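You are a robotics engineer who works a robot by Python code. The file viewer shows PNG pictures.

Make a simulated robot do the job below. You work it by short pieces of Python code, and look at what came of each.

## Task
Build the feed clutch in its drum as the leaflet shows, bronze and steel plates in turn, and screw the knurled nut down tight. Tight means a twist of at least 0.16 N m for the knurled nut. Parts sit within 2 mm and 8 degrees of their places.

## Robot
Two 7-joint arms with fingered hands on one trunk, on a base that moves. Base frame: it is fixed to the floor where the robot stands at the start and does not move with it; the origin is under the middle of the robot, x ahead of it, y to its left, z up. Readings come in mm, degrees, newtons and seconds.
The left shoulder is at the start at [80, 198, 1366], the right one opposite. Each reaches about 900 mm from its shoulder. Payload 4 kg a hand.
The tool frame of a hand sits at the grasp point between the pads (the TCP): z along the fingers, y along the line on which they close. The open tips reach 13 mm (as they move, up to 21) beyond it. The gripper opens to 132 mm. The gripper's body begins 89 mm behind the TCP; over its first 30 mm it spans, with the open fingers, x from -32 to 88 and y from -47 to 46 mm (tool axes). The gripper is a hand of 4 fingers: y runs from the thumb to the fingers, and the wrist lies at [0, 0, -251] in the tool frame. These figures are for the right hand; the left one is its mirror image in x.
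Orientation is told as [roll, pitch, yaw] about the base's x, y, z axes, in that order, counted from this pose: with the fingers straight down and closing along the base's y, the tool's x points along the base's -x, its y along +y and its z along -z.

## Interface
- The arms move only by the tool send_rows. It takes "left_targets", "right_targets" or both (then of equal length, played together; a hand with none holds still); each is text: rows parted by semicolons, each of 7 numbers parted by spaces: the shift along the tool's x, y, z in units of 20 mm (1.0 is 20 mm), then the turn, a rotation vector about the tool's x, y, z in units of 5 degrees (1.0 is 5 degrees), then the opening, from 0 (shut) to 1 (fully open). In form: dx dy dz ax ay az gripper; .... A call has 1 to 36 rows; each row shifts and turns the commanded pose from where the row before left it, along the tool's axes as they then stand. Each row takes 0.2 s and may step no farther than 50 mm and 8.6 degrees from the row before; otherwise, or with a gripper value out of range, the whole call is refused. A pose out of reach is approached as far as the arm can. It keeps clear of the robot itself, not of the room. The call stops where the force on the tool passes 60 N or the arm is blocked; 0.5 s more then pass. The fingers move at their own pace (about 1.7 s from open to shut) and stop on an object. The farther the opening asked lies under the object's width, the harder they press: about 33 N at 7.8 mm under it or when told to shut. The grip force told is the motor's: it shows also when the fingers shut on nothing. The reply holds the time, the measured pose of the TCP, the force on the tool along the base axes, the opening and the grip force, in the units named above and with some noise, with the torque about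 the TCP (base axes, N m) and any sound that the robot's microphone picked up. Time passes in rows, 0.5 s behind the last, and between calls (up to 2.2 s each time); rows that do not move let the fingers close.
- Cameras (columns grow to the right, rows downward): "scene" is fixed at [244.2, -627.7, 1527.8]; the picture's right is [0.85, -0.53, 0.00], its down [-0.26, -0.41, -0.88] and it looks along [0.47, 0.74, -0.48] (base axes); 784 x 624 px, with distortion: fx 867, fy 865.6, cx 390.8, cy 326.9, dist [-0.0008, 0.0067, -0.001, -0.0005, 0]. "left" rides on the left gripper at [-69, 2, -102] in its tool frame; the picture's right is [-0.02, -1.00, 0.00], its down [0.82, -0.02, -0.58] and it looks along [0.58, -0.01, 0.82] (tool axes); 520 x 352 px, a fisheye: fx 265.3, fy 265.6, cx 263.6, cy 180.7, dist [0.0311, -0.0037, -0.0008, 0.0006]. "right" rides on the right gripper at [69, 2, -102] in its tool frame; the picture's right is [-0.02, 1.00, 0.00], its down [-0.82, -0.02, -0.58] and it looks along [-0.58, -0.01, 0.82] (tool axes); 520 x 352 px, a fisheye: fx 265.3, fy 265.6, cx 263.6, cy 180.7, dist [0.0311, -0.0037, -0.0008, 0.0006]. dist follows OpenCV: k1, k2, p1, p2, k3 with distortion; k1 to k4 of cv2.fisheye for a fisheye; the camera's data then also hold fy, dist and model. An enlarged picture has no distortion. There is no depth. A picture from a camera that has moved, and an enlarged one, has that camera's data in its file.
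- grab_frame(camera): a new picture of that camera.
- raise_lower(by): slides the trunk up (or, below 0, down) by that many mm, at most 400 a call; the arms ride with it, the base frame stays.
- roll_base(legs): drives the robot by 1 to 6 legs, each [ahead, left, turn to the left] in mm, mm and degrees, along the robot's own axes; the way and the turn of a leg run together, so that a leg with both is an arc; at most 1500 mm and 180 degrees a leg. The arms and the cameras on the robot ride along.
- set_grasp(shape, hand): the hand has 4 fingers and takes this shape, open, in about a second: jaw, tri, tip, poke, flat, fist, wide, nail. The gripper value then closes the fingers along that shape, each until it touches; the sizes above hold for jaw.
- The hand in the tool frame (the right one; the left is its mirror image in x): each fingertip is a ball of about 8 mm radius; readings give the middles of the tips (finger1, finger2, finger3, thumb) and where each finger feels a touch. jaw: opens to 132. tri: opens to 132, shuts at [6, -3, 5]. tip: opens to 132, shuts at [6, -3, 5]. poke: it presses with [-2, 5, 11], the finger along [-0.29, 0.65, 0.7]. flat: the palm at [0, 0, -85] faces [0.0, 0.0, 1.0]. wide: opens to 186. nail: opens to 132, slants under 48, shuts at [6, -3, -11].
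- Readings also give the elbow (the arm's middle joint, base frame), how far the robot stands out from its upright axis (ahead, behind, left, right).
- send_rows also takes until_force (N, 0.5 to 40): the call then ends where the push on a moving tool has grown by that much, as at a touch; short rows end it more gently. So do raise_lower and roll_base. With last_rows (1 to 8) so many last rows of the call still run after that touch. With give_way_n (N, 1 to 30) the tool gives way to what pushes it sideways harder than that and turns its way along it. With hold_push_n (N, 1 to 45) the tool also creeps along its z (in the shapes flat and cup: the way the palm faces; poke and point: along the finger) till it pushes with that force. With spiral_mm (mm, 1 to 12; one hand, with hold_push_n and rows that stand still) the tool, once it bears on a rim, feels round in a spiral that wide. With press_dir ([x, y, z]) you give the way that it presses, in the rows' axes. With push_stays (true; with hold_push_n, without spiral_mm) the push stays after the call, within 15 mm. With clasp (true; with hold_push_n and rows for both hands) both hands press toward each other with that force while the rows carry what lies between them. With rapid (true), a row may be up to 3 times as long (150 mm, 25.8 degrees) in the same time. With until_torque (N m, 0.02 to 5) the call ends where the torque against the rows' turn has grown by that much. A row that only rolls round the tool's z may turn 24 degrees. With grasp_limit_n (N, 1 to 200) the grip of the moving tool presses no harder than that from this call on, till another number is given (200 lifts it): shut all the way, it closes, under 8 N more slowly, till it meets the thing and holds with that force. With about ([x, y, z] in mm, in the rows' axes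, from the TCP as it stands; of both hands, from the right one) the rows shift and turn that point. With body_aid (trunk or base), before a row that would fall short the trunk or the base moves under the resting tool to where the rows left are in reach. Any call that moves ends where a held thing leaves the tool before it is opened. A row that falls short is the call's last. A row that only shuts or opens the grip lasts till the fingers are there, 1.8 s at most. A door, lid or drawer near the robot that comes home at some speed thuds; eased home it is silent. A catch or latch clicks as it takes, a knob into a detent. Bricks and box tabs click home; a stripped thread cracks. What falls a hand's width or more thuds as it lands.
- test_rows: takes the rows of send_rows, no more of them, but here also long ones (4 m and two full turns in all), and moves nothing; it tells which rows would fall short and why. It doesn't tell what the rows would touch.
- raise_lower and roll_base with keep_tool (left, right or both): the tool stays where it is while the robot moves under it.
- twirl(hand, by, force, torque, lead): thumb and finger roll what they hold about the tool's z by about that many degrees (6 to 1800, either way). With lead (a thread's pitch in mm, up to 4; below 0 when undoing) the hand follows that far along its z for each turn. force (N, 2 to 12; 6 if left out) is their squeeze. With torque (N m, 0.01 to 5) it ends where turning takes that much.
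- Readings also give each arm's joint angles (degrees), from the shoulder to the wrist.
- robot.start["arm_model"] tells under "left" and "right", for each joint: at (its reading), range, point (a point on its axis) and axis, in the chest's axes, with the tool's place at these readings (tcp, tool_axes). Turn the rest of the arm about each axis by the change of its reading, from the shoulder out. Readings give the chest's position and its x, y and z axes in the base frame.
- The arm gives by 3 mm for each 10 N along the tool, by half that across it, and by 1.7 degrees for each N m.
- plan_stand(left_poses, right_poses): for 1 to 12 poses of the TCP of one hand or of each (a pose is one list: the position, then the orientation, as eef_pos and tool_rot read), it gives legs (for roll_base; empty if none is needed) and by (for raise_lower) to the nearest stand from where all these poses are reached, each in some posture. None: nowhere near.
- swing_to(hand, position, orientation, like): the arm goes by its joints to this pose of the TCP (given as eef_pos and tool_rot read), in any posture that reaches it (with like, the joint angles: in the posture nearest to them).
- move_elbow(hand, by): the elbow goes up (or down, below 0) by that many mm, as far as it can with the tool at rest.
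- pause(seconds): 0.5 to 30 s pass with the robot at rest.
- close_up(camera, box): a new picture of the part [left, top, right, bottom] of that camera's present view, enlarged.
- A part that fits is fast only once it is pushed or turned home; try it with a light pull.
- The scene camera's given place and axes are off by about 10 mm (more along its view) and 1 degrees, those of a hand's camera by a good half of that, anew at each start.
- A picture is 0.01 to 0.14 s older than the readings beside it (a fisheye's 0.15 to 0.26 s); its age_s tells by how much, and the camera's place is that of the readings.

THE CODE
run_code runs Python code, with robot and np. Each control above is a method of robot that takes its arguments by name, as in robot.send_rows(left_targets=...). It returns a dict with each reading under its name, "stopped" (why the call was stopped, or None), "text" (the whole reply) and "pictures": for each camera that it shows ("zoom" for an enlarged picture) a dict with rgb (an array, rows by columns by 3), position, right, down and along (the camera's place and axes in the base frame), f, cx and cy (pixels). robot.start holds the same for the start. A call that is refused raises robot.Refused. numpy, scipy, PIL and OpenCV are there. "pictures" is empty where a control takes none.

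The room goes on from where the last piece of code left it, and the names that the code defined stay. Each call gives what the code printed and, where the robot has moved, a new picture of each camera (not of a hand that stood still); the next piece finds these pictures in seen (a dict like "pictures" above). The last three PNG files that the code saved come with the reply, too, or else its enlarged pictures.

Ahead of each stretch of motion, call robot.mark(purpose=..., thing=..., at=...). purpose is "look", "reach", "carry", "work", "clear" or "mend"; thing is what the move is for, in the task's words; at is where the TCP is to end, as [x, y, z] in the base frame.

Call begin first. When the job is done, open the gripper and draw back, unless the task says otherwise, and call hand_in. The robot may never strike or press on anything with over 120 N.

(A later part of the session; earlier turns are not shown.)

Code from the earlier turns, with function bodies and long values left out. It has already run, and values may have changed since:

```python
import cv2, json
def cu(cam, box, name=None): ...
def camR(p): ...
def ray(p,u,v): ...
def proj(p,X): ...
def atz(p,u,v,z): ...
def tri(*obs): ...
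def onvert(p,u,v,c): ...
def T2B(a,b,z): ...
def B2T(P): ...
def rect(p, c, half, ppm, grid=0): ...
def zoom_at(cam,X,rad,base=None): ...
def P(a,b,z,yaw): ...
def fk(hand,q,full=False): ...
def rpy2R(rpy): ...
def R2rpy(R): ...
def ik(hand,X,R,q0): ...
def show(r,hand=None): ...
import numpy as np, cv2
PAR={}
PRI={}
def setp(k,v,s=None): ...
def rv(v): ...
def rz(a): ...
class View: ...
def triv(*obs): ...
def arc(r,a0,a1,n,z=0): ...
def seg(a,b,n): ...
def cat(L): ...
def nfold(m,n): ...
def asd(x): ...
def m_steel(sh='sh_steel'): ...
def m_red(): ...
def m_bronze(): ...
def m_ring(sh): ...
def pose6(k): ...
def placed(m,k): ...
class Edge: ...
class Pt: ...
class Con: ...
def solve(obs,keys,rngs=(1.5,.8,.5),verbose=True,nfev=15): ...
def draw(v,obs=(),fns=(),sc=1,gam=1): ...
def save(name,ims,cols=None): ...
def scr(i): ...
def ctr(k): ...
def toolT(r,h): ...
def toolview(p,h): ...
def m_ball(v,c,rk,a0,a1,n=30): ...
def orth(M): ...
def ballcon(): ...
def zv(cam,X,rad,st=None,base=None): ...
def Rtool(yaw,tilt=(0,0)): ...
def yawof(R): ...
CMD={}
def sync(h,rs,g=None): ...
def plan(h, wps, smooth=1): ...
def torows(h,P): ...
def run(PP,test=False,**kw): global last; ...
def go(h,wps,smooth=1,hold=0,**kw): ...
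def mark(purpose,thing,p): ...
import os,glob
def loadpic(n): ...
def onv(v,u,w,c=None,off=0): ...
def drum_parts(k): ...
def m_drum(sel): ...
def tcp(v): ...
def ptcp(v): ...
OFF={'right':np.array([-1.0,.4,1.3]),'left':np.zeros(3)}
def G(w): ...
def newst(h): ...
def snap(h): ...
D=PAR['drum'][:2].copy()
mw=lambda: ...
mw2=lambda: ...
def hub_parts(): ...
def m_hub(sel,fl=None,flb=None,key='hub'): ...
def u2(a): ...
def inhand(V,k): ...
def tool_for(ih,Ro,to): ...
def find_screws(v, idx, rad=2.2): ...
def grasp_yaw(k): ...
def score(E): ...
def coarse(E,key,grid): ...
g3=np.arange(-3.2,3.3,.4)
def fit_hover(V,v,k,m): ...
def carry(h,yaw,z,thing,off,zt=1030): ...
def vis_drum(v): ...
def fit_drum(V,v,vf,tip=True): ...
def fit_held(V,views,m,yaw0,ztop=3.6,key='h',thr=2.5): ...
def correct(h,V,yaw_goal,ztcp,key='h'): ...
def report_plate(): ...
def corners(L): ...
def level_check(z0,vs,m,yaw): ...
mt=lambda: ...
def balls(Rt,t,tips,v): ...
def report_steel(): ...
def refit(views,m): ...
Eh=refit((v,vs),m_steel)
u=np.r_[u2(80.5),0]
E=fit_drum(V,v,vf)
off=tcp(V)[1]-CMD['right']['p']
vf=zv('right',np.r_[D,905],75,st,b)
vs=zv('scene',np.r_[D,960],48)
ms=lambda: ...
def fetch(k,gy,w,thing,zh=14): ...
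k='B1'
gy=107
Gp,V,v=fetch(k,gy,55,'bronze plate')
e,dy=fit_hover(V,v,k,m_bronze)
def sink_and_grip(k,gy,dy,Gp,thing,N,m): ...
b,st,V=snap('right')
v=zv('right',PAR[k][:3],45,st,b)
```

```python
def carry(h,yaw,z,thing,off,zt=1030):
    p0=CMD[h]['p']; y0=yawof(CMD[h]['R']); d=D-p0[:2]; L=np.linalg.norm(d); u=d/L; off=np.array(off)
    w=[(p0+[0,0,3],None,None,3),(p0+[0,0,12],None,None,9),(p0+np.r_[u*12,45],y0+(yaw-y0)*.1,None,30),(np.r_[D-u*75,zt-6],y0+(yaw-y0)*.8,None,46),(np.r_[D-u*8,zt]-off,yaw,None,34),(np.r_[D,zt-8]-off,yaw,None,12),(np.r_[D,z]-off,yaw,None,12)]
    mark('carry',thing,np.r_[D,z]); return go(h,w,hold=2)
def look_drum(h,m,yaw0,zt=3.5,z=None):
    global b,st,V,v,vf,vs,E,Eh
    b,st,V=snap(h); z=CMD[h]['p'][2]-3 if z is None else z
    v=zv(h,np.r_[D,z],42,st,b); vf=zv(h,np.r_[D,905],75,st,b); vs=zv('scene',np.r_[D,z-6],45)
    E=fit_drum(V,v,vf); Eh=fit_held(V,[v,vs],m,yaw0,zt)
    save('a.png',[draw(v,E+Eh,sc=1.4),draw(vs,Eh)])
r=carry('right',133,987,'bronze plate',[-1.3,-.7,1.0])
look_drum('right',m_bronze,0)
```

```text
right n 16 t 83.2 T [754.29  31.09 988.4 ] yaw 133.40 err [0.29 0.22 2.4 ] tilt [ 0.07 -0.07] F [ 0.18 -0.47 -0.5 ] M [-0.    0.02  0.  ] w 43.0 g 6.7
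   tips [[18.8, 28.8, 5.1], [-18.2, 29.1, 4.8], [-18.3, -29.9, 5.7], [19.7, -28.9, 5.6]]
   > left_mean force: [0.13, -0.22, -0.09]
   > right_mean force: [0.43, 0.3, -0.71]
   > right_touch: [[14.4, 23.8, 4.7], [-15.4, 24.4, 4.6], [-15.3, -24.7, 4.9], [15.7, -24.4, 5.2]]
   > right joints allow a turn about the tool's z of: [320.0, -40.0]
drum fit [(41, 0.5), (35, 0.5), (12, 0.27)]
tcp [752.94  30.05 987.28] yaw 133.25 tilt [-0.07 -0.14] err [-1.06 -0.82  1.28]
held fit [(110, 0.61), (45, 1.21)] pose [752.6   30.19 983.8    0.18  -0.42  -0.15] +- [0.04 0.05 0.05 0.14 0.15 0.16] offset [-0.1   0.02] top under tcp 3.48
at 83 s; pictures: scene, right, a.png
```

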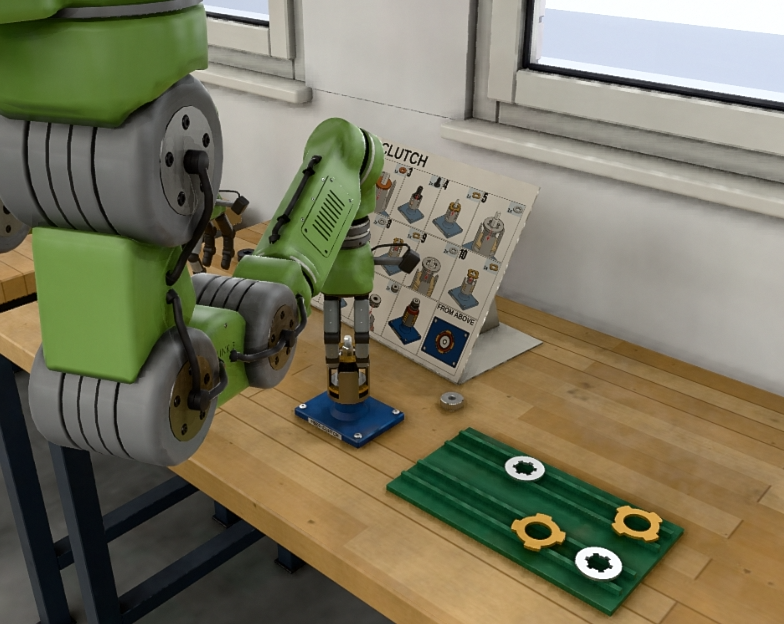

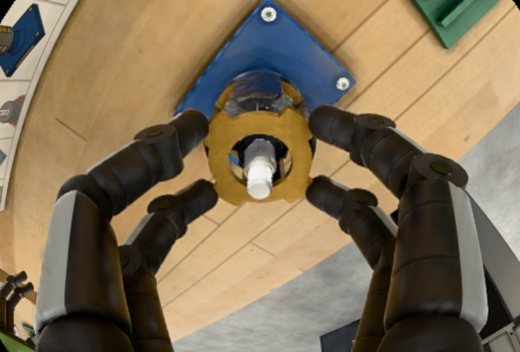

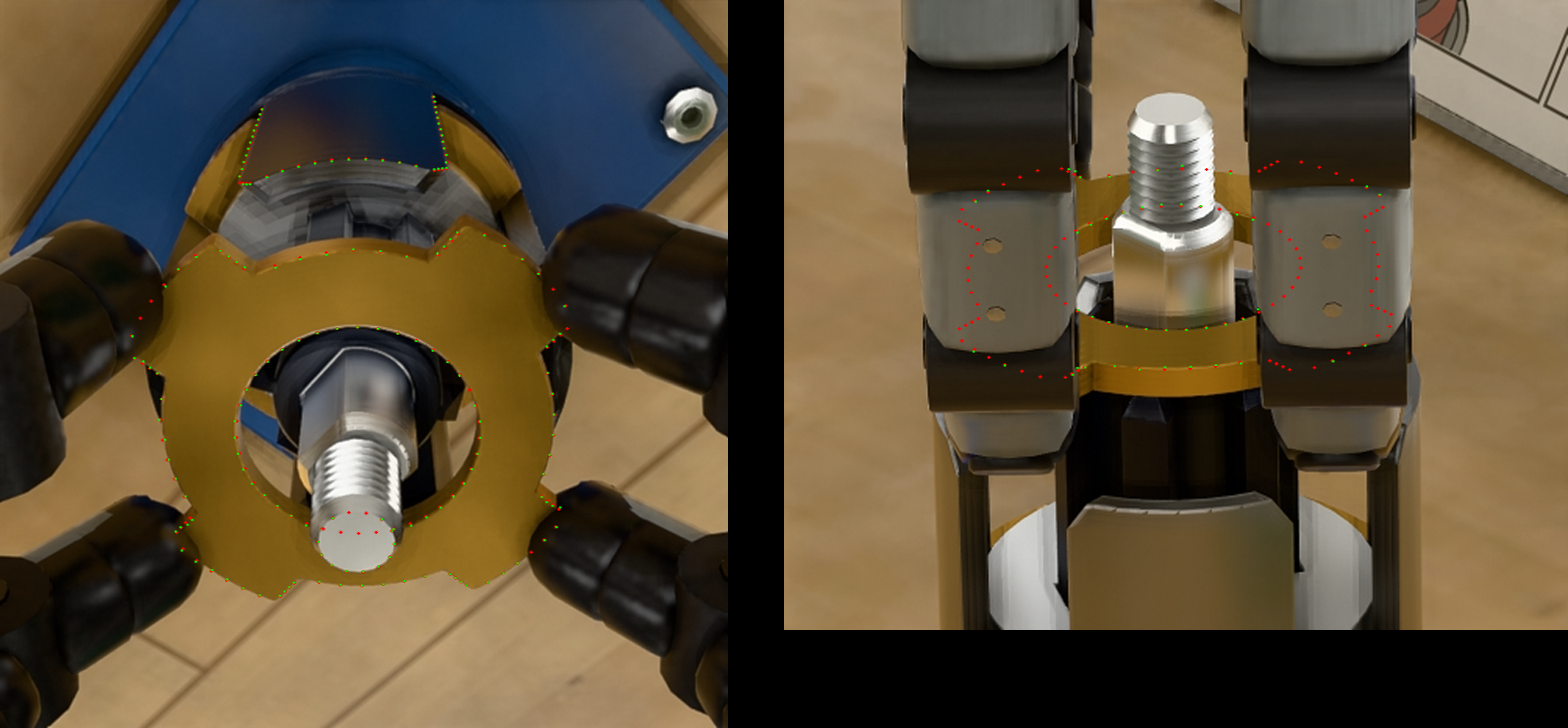

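```python
pn,Rn=correct('right',V,-.2,975.3)
mark('carry','bronze plate',np.r_[D,975.3])
r=go('right',[(pn+[0,0,7],Rn,None,2.6),(pn,None,None,1.2)],smooth=0,until_force=2,hold=1)
look_drum('right',m_bronze,0)
```

```text
right n 9 t 85.2 T [753.67  30.75 976.2 ] yaw 133.00 err [-0.42 -0.1   2.18] tilt [-0.   -0.14] F [ 1.28  0.47 -0.4 ] M [-0.01  0.01  0.01] w 42.5 g 7.0
   tips [[18.8, 28.8, 5.1], [-18.2, 29.1, 4.8], [-18.4, -28.5, 4.6], [17.6, -27.9, 4.6]]
   > right_touch: [[15.3, 25.1, 5.3], [-14.8, 25.1, 5.2], [-14.4, -24.6, 5.2], [15.2, -24.4, 5.2]]
   > right joints allow a turn about the tool's z of: [320.0, -40.0]
drum fit [(41, 0.58), (36, 0.55), (12, 0.23)]
tcp [752.99  29.83 975.21] yaw 132.75 tilt [-0.06 -0.17] err [-1.1  -1.02  1.18]
held fit [(107, 0.49), (35, 0.82)] pose [752.26  30.22 971.02   0.14  -0.21   0.05] +- [0.04 0.05 0.06 0.13 0.15 0.2 ] offset [-0.43  0.04] top under tcp 4.19
at 85 s; pictures: scene, right, a.png
```

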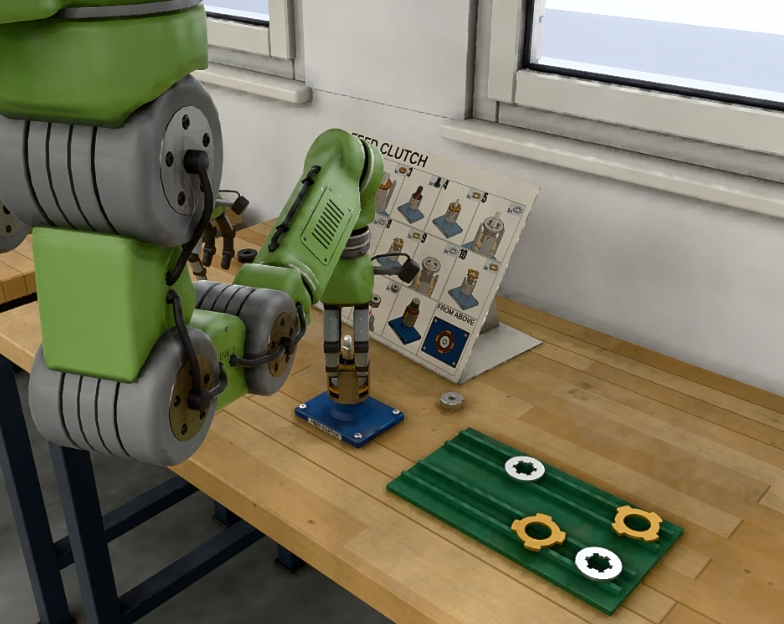

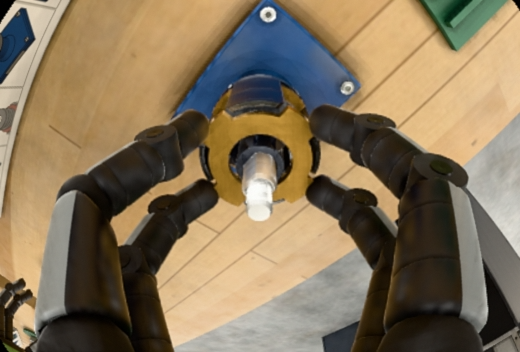

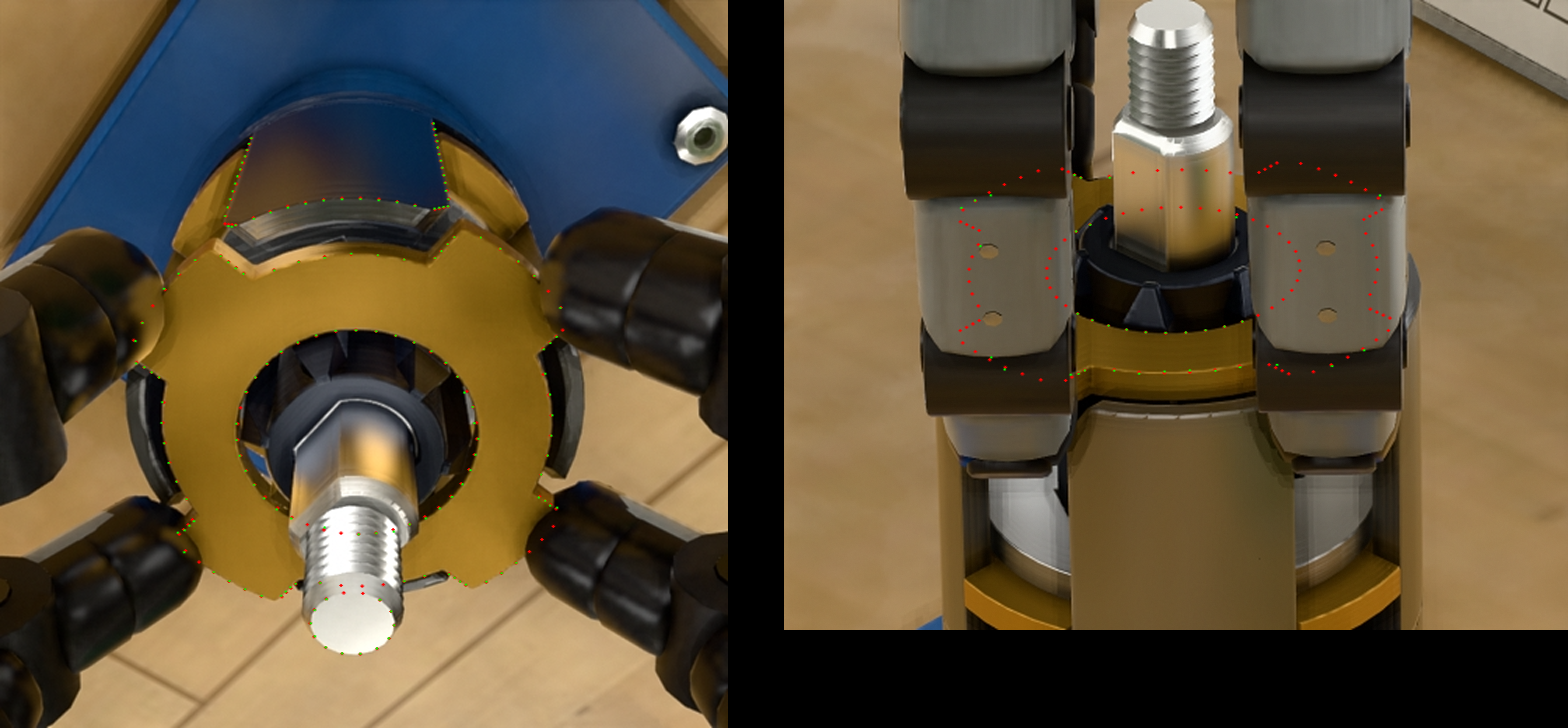

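```python
mark('clear','bronze plate',np.r_[D,975.3])
r=go('right',[(None,None,G(55),1)],smooth=0)
b,st,V=snap('right'); v=zv('right',np.r_[D,955],45,st,b); vs=zv('scene',np.r_[D,950],45)
e=level_check(945.2,vs,mt,0)
save('a.png',[draw(v,sc=1.2),draw(vs,[e])])
```

```text
right n 1 t 86.4 T [753.62  30.56 976.4 ] yaw 133.00 err [-0.48 -0.29  2.38] tilt [ 0.06 -0.21] F [0.21 0.36 0.1 ] M [-0.01  0.01 -0.03] w 54.0 g 0.1
   tips [[18.0, 35.6, 4.9], [-18.1, 35.4, 4.9], [-18.2, -35.1, 4.8], [19.6, -35.4, 5.4]]
   > left_mean force: [-0.05, 0.11, 0.06]
   > right_mean force: [0.26, 0.19, -0.19]
   > right joints allow a turn about the tool's z of: [320.0, -40.0]
top plate [752.67  30.2  946.1   -0.     0.31  -0.07] 40
at 86 s; pictures: scene, right, a.png
```

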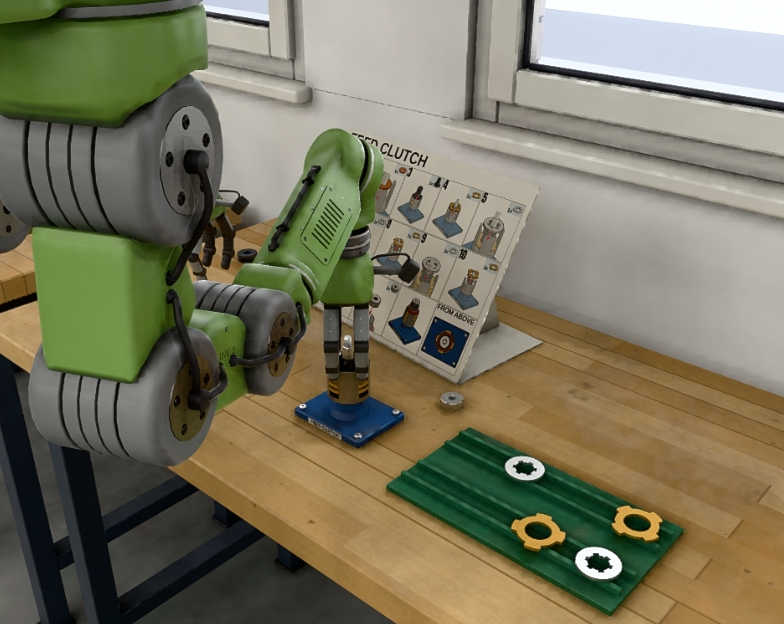

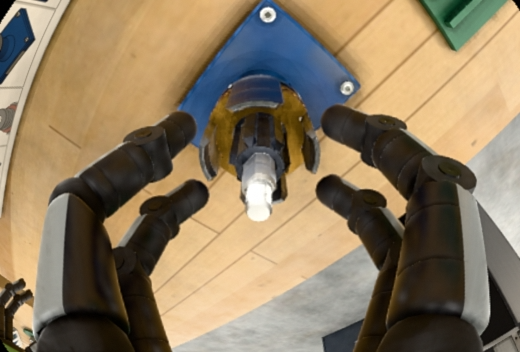

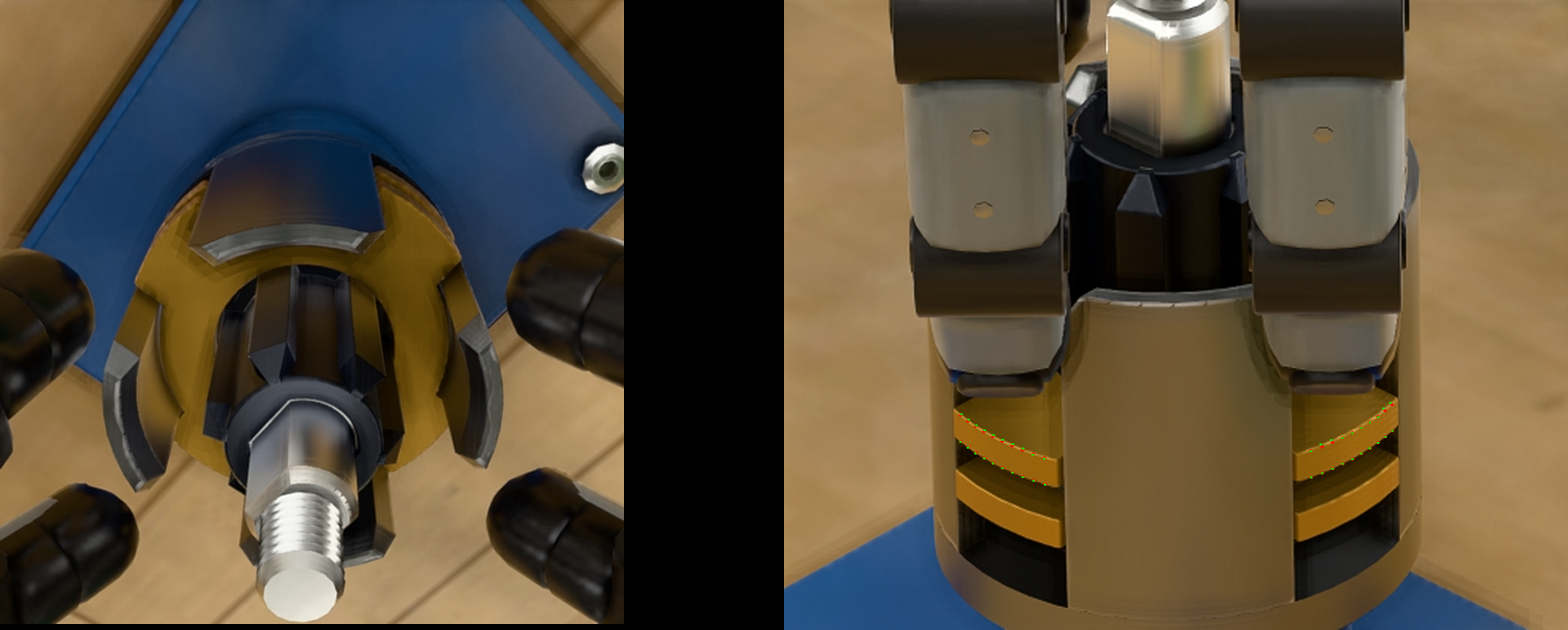

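```python
k='S3'; gy=90
Gp,V,v=fetch(k,gy,44,'steel plate')
e,dy=fit_hover(V,v,k,m_steel); save('b.png',draw(v,[e],sc=1.0))
assert np.median(abs(e.res()))*e.sig<.5 and len(e.idx)>110 and np.abs(PAR[V.st][:3]).max()<3
r=sink_and_grip(k,gy,dy,Gp,'steel plate',7,m_steel)
b,st,V=snap('right'); v=zv('right',PAR[k][:3],45,st,b); save('a.png',draw(v,sc=1.0))
```

```text
right n 20 t 90.5 T [ 713.41 -370.5   918.1 ] yaw 90.40 err [ 1.05 -1.86  1.9 ] tilt [0. 0.] F [ 0.97 -0.59 -0.5 ] M [-0.03 -0.01  0.  ] w 42.5 g 0.0
   tips [[18.1, 30.2, 5.1], [-18.2, 30.2, 5.2], [-17.9, -28.8, 4.6], [19.4, -30.1, 6.5]]
   > left_mean force: [-0.32, 0.38, 0.16]
   > right_mean force: [-0.21, 0.17, -0.23]
   > right joints allow a turn about the tool's z of: [340.0, -30.0]
chest [251.1, 113.6, 1366.7]
edges 130 median px 0.2567375014020588
tcp [ 712.4  -369.41  917.15] yaw 90.33 tilt [ 0.11 -0.01] err [ 0.04 -0.78  0.95]
part in tool [-0.59  1.87 17.01]
right n 3 t 91.5 T [ 713.99 -369.21  906.1 ] yaw 89.90 err [ 3.46 -1.15  3.25] tilt [ 0.1 -0.1] F [0.58 0.56 0.4 ] M [ 0.01 -0.01  0.01] w 42.5 g 0.1
   tips [[18.1, 30.2, 5.1], [-18.2, 30.2, 5.2], [-17.9, -28.8, 4.6], [19.4, -30.1, 6.5]]
   > right joints allow a turn about the tool's z of: [340.0, -10.0]
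edges 132 median px 0.20309075611005012
tcp [ 710.45 -367.64  905.09] yaw 89.89 tilt [0.1  0.04] err [-0.08  0.41  2.24]
part in tool [ 1.19 -0.11  4.96]
left to correct [ 0.12 -1.19 -1.29]
right n 2 t 92.8 T [ 712.25 -370.58  905.  ] yaw 90.00 err [ 1.6  -1.33  3.05] tilt [ 0.1 -0.1] F [1.39 0.12 1.3 ] M [-0.03 -0.03  0.06] w 31.0 g 6.9
   tips [[17.7, 21.7, 4.8], [-17.9, 22.4, 4.0], [-18.1, -23.4, 5.3], [19.1, -23.6, 5.0]]
   > right_touch: [[15.7, 18.1, 4.8], [-15.8, 18.4, 4.8], [-14.9, -19.3, 4.4], [17.0, -18.8, 5.5]]
   > right joints allow a turn about the tool's z of: [340.0, -10.0]
at 93 s; pictures: scene, right, b.png, a.png
```

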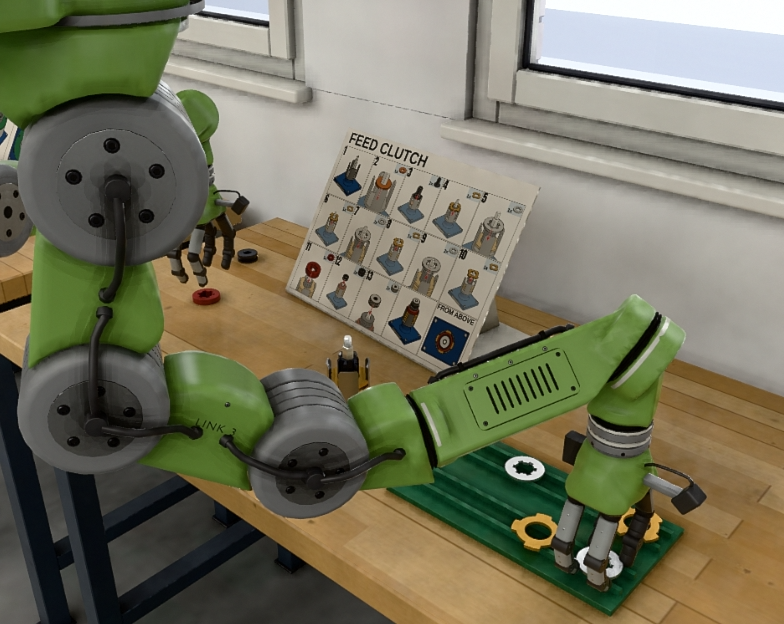

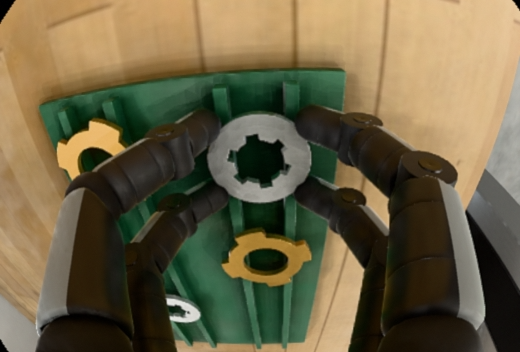

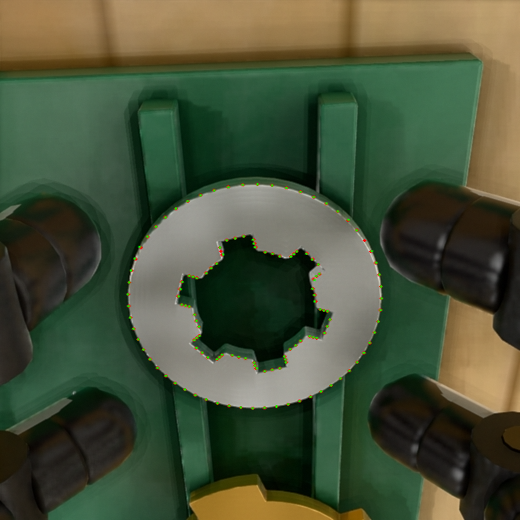

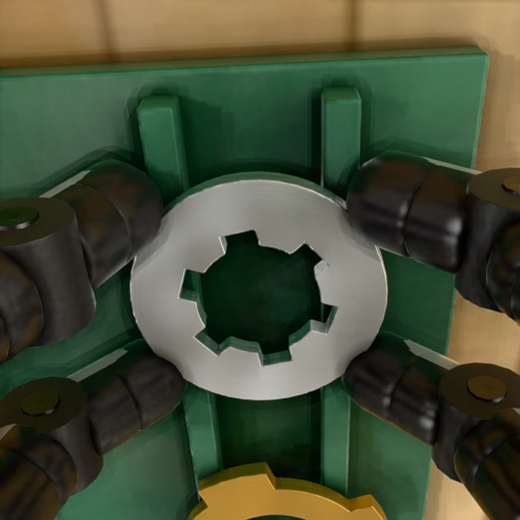

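```python
r=carry('right',137.3,985,'steel plate',[-1.1,-.9,1.2])
look_drum('right',m_steel,29.5)
```

```text
right n 23 t 97.4 T [754.33  30.87 985.1 ] yaw 137.40 err [ 0.53 -0.2   1.3 ] tilt [ 0.15 -0.14] F [ 0.41 -0.01  0.3 ] M [-0.01  0.02 -0.01] w 29.0 g 6.6
   tips [[17.7, 21.7, 4.8], [-18.6, 22.4, 5.6], [-18.0, -22.3, 5.0], [18.3, -20.8, 5.1]]
   > left_mean force: [-0.24, 0.03, 0.87]
   > right_mean force: [0.65, -0.05, -0.54]
   > right_touch: [[14.8, 17.9, 5.3], [-14.4, 16.8, 4.5], [-14.8, -17.7, 5.2], [15.5, -17.8, 5.3]]
   > right joints allow a turn about the tool's z of: [330.0, -40.0]
drum fit [(42, 0.5), (43, 0.69), (12, 0.29)]
tcp [753.32  30.11 984.68] yaw 137.39 tilt [ 0.06 -0.17] err [-0.48 -0.97  0.88]
held fit [(118, 0.52), (62, 0.79)] pose [753.08  30.08 981.16  27.65  -0.03  -0.14] +- [0.03 0.04 0.04 0.2  0.17 0.16] offset [ 0.38 -0.09] top under tcp 3.51
at 97 s; pictures: scene, right, a.png
```

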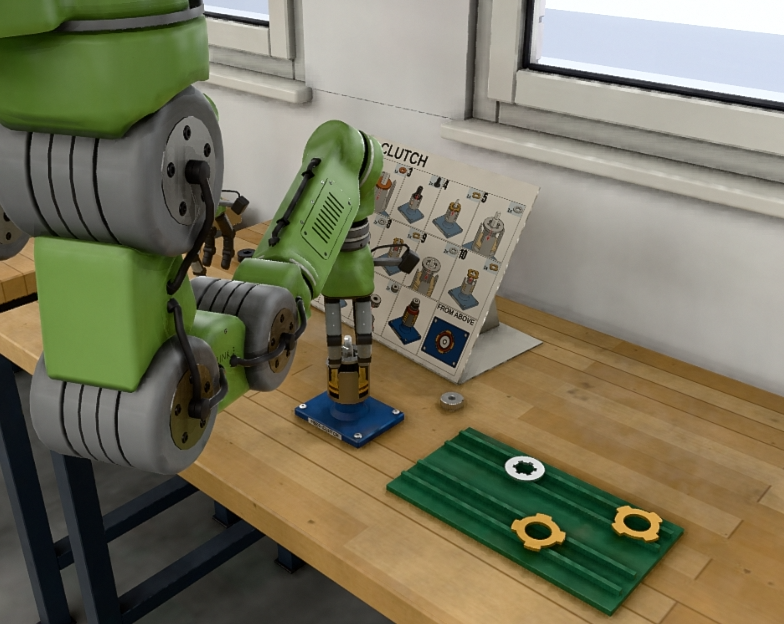

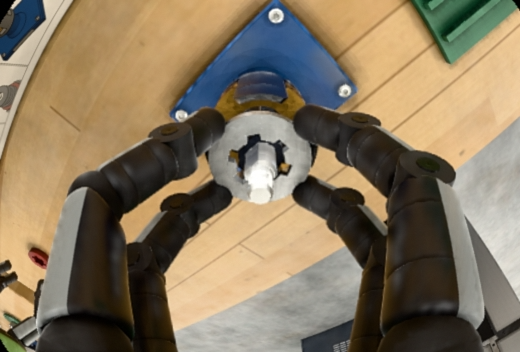

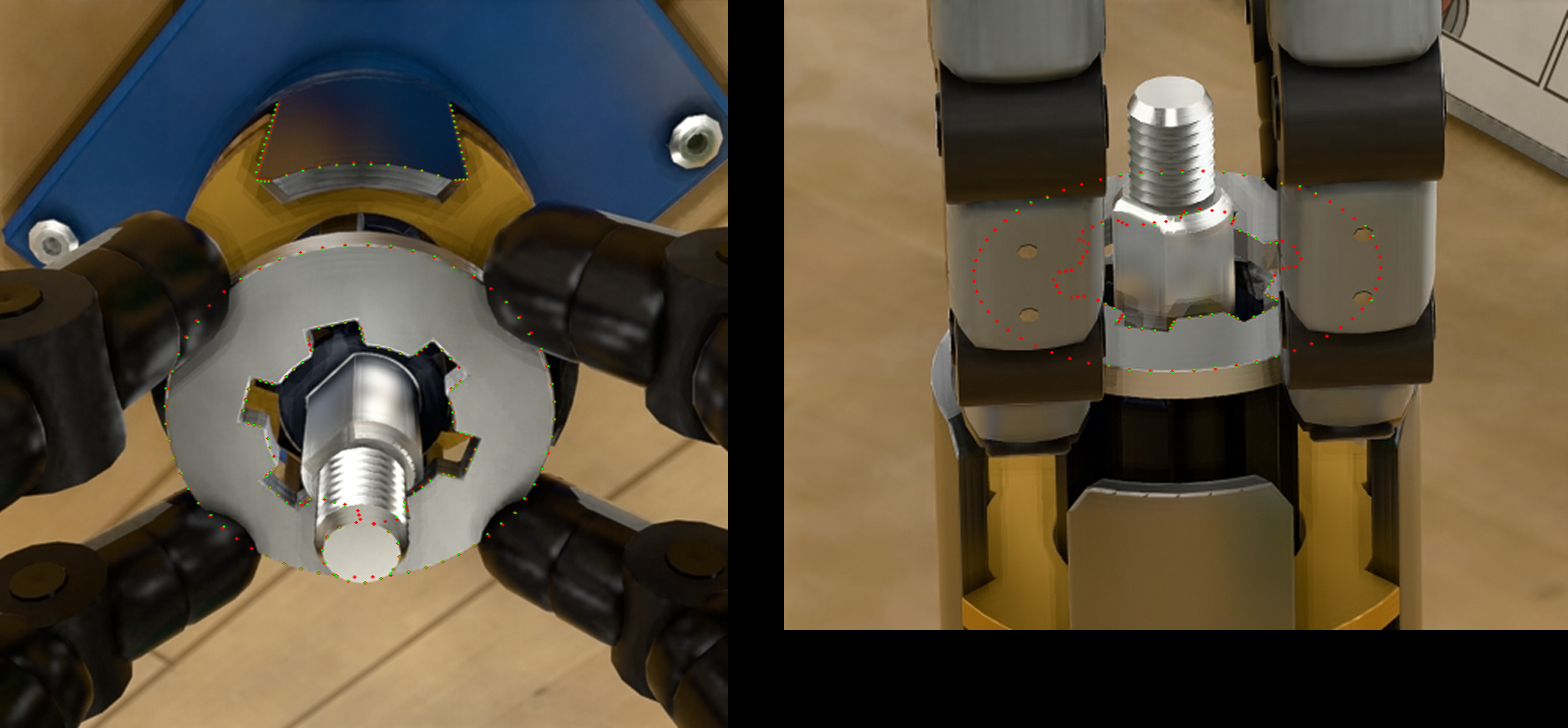

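```python
def recent(n=60):
    fs=sorted(glob.glob('/workdir/runs/start0/pics/*_zoom.json'),key=lambda f:int(os.path.basename(f).split('_')[0]))[-n:]
    return [(os.path.basename(f)[:-5],json.load(open(f))) for f in fs]
for n,d in recent(14): print(n,B2T(d['position']),d['f'])
```

```text
273_zoom [ 798.84  -20.69 1089.1 ] 706.3
274_zoom [ 798.84  -20.69 1089.1 ] 555.9
276_zoom [  61.72 -670.69 1527.8 ] 9711.7
280_zoom [ 798.2  -20.4 1076.8] 701.3
281_zoom [ 798.2  -20.4 1076.8] 520.8
283_zoom [  61.72 -670.69 1527.8 ] 9711.7
287_zoom [ 798.14  -20.6  1077.  ] 715.2
289_zoom [  61.72 -670.69 1527.8 ] 9853.2
293_zoom [ 711.41 -438.79 1019.1 ] 700.8
296_zoom [ 708.72 -438.02 1006.2 ] 644.7
299_zoom [ 708.2  -439.84 1005.7 ] 651.7
303_zoom [ 802.68  -17.11 1086.5 ] 702.2
304_zoom [ 802.68  -17.11 1086.5 ] 546.7
306_zoom [  61.72 -670.69 1527.8 ] 9711.7
at 97 s; pictures: none, as the robot has not moved
```

```python
so=newst('right'); vo=View(loadpic('287_zoom'),'right',so); vso=View(loadpic('289_zoom'),'scene')
Eo=[Edge(vo,m_drum(vis_drum(vo)),thr=2.5),Edge(vo,m_drum({'tip':(-180,180)}),thr=2.5,sig=1),Edge(vo,m_drum({0:'top',2:'top'}),thr=2.5)]
coarse(Eo,so,{0:g3,1:g3}); _=solve(Eo,[so],rngs=(.8,.5,.35),verbose=False)
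PAR['hub']=np.array([D[0],D[1],975.0,-.5]); PRI['hub']=(PAR['hub'].copy(),np.array([.4,.4,1,5]))
eh=[Edge(vo,m_hub('a5 b5 c5 a4 b4 c4 c0 r4 r5 r3 r0'),thr=1.2,mask=lambda uv,X:X[:,2]>957),Edge(vso,m_hub('a3 b3 c3 r3 r2'),thr=1.2,mask=lambda uv,X:X[:,2]>962)]
_=solve(eh,['hub'],rngs=(.7,.5,.35)); print(PAR['hub'][:2]-D)
save('a.png',[draw(vo,eh+Eo,gam=.55,sc=1.4),draw(vso,eh,gam=.55)])
```

```text
hub [752.34  30.23 974.6    0.19] +- [0.07 0.06 0.08 0.35]
res [(44, 0.33), (13, 0.67)]
[-0.36  0.06]
at 97 s; pictures: a.png
```

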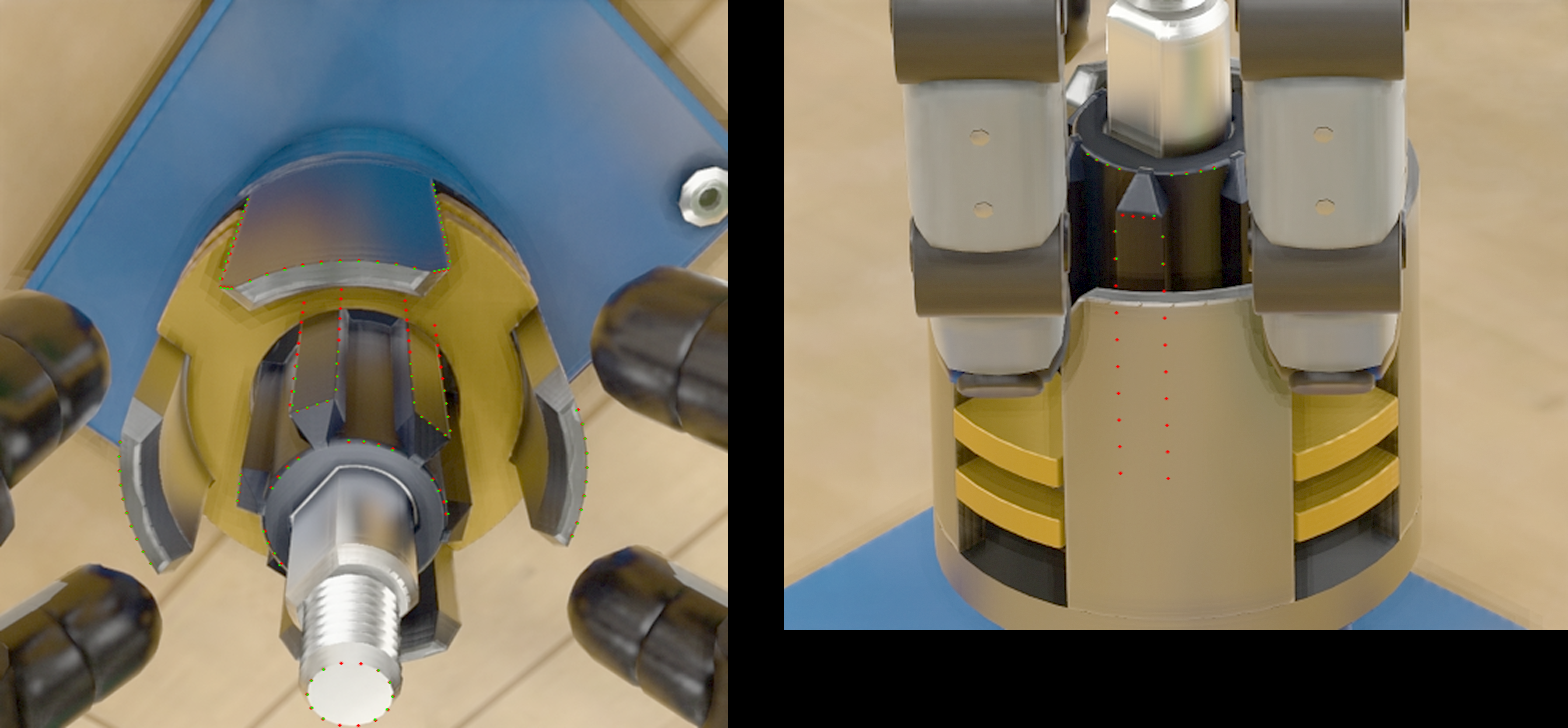

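```python
def correct(h,V,yaw_goal,ztcp,key='h',C=None):
    C=D if C is None else C
    Rt,t=tcp(V); dyaw=yaw_goal-PAR[key][3]; o=np.r_[PAR[key][:2]-t[:2],0]
    tn=np.r_[C,ztcp]-rz(dyaw)@o; tn[2]=ztcp
    return CMD[h]['p']+(tn-t),rz(dyaw)@CMD[h]['R']
HC=D+[-.33,.06]
pn,Rn=correct('right',V,29.7,982.4,C=HC)
mark('carry','steel plate',np.r_[HC,977.5])
r=go('right',[(pn,Rn,None,1.4)],smooth=0,until_force=1.5,hold=1)
look_drum('right',m_steel,29.7); print('from hub',PAR['h'][:2]-HC)
```

```text
right n 3 t 98.5 T [752.11  31.82 983.8 ] yaw 139.50 err [-0.98  0.59  2.28] tilt [ 0.1  -0.35] F [ 0.51 -0.04 -1.1 ] M [-0.03  0.01 -0.02] w 28.9 g 7.1
   tips [[17.7, 21.7, 4.8], [-18.6, 22.4, 5.6], [-18.0, -22.3, 5.0], [18.9, -21.9, 4.6]]
   > right_touch: [[15.2, 17.4, 5.0], [-15.2, 18.6, 5.1], [-14.4, -17.6, 5.7], [16.2, -17.5, 4.7]]
   > right joints allow a turn about the tool's z of: [330.0, -40.0]
drum fit [(42, 0.46), (44, 0.73), (13, 0.39)]
tcp [752.07  30.42 983.05] yaw 139.42 tilt [ 0.01 -0.39] err [-1.02 -0.81  1.53]
held fit [(121, 0.49), (61, 0.65)] pose [751.82  30.42 979.62  29.93  -0.05   0.32] +- [0.03 0.04 0.04 0.2  0.16 0.17] offset [-0.88  0.25] top under tcp 3.43
from hub [-0.55  0.19]
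at 99 s; pictures: scene, a.png
```

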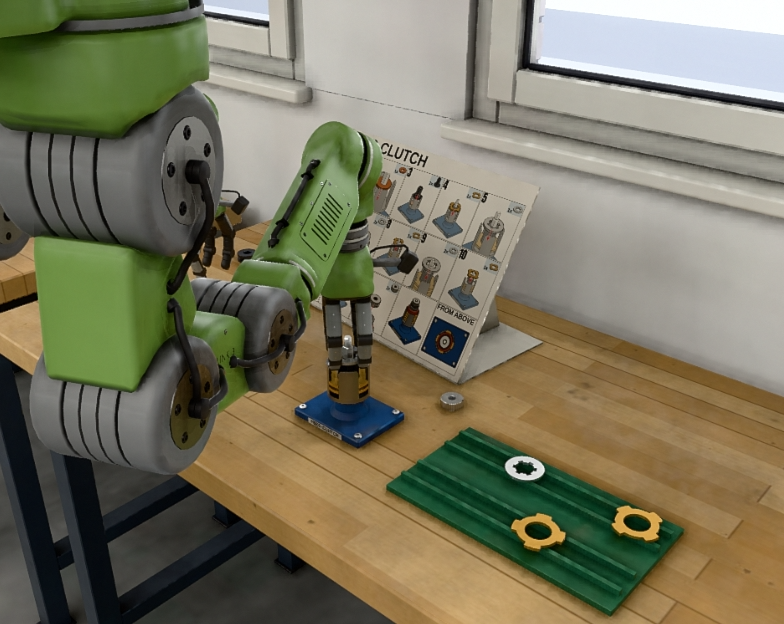

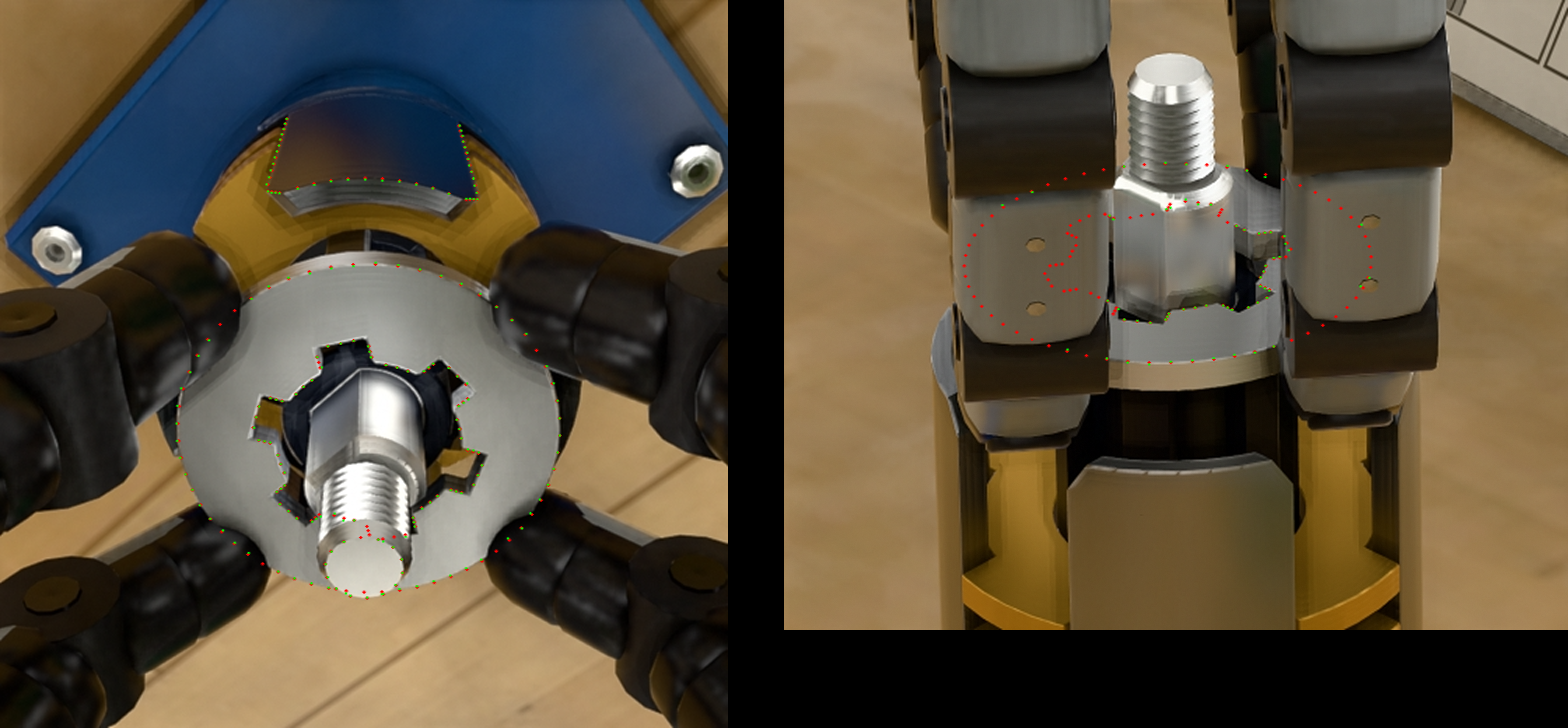

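```python
p=CMD['right']['p']+[.42,-.15,0]
r=go('right',[(p-[0,0,.3],None,None,1),(p-[0,0,3],None,None,.9)],smooth=0,until_force=1.5,hold=1)
look_drum('right',m_steel,29.7); print('from hub',PAR['h'][:2]-HC)
```

```text
right n 5 t 100.0 T [752.6   31.37 980.1 ] yaw 139.50 err [-0.91  0.29  1.58] tilt [ 0.1  -0.35] F [-0.63 -0.03 -0.4 ] M [-0.01 -0.01 -0.01] w 30.8 g 4.9
   tips [[18.3, 22.9, 4.1], [-18.0, 23.5, 4.5], [-18.0, -22.3, 5.0], [17.6, -22.2, 5.2]]
   > right_touch: [[15.4, 18.1, 4.9], [-14.6, 18.0, 4.8], [-15.4, -18.5, 4.9], [14.9, -17.5, 5.5]]
   > right joints allow a turn about the tool's z of: [330.0, -40.0]
drum fit [(42, 0.49), (43, 0.59), (14, 0.25)]
tcp [752.77  30.1  980.3 ] yaw 139.32 tilt [ 0.04 -0.38] err [-0.74 -0.99  1.78]
held fit [(120, 0.48), (61, 0.72)] pose [752.2   29.99 976.92  30.29  -0.57  -0.02] +- [0.04 0.04 0.04 0.21 0.16 0.16] offset [-0.5  -0.18] top under tcp 3.38
from hub [-0.17 -0.24]
at 100 s; pictures: scene, a.png
```

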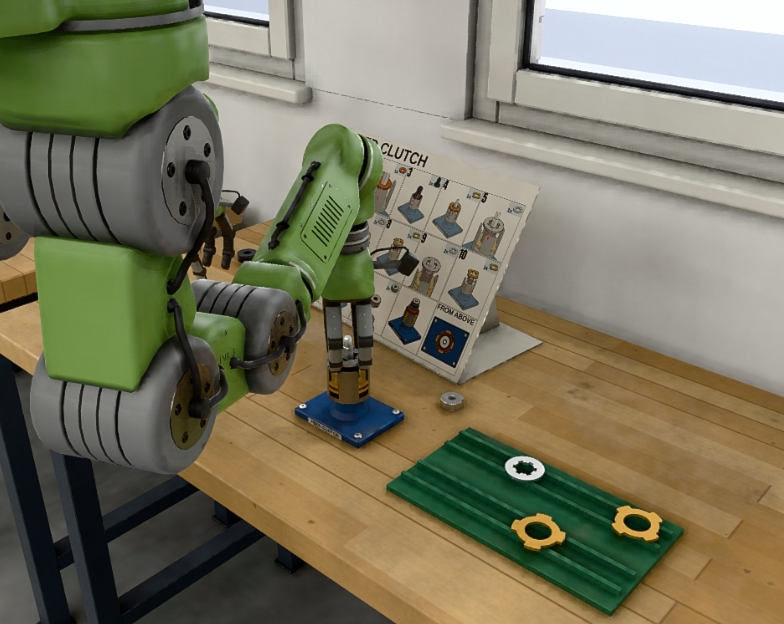

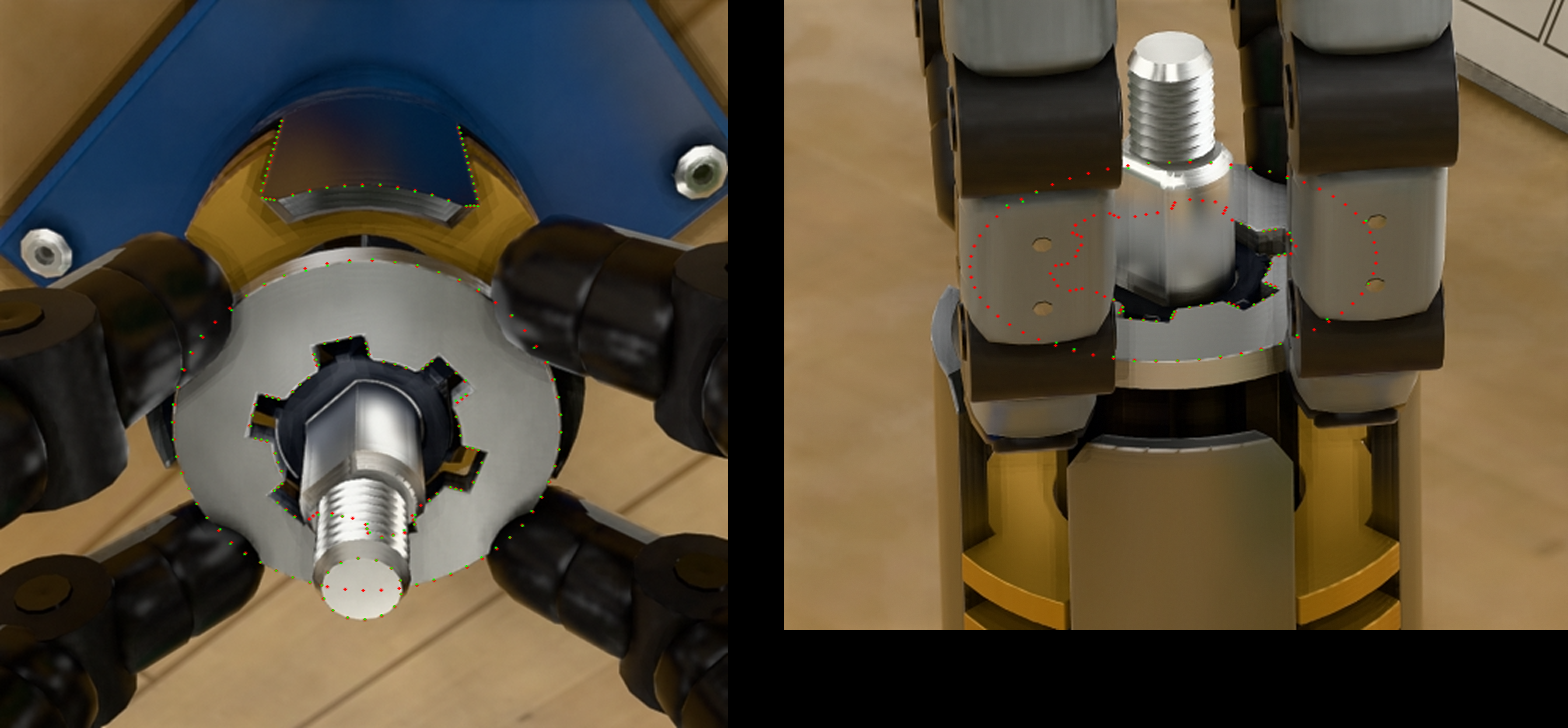

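```python
p=CMD['right']['p']+[.1,.15,0]
r=go('right',[(p-[0,0,3.6],None,None,.9)],smooth=0,until_force=1.5,hold=1)
look_drum('right',m_steel,30); print('from hub',PAR['h'][:2]-HC)
```

```text
right n 6 t 101.6 T [753.36  30.01 978.5 ] yaw 139.50 err [-0.25 -1.22  3.58] tilt [ 0.1  -0.35] F [ 1.08 -0.21 -0.2 ] M [ 0.01 -0.01 -0.03] w 29.8 g 5.6
   tips [[18.3, 22.9, 4.1], [-18.0, 23.5, 4.5], [-18.3, -23.1, 4.5], [19.4, -22.0, 5.9]]
STOPPED: stopped in row 5 (right hand): the force on the tool changed by as much as was asked; the commanded pose now lies on the row's line, as far along as the tool got
   > right_touch: [[15.5, 18.1, 4.7], [-16.2, 18.5, 5.3], [-15.6, -17.9, 4.9], [14.7, -18.2, 5.3]]
   > right joints allow a turn about the tool's z of: [330.0, -40.0]
   > stopped in row 5 (right hand): the force on the tool changed by as much as was asked; the commanded pose now lies on the row's line, as far along as the tool got
drum fit [(42, 0.52), (43, 0.56), (14, 0.27)]
tcp [752.75  30.01 977.85] yaw 139.41 tilt [-0.05 -0.36] err [-0.86 -1.23  2.92]
held fit [(118, 0.54), (56, 0.68)] pose [752.31  30.   974.56  29.82   0.17   0.31] +- [0.04 0.04 0.05 0.22 0.18 0.18] offset [-0.39 -0.17] top under tcp 3.29
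from hub [-0.06 -0.23]
at 102 s; pictures: scene, a.png
```

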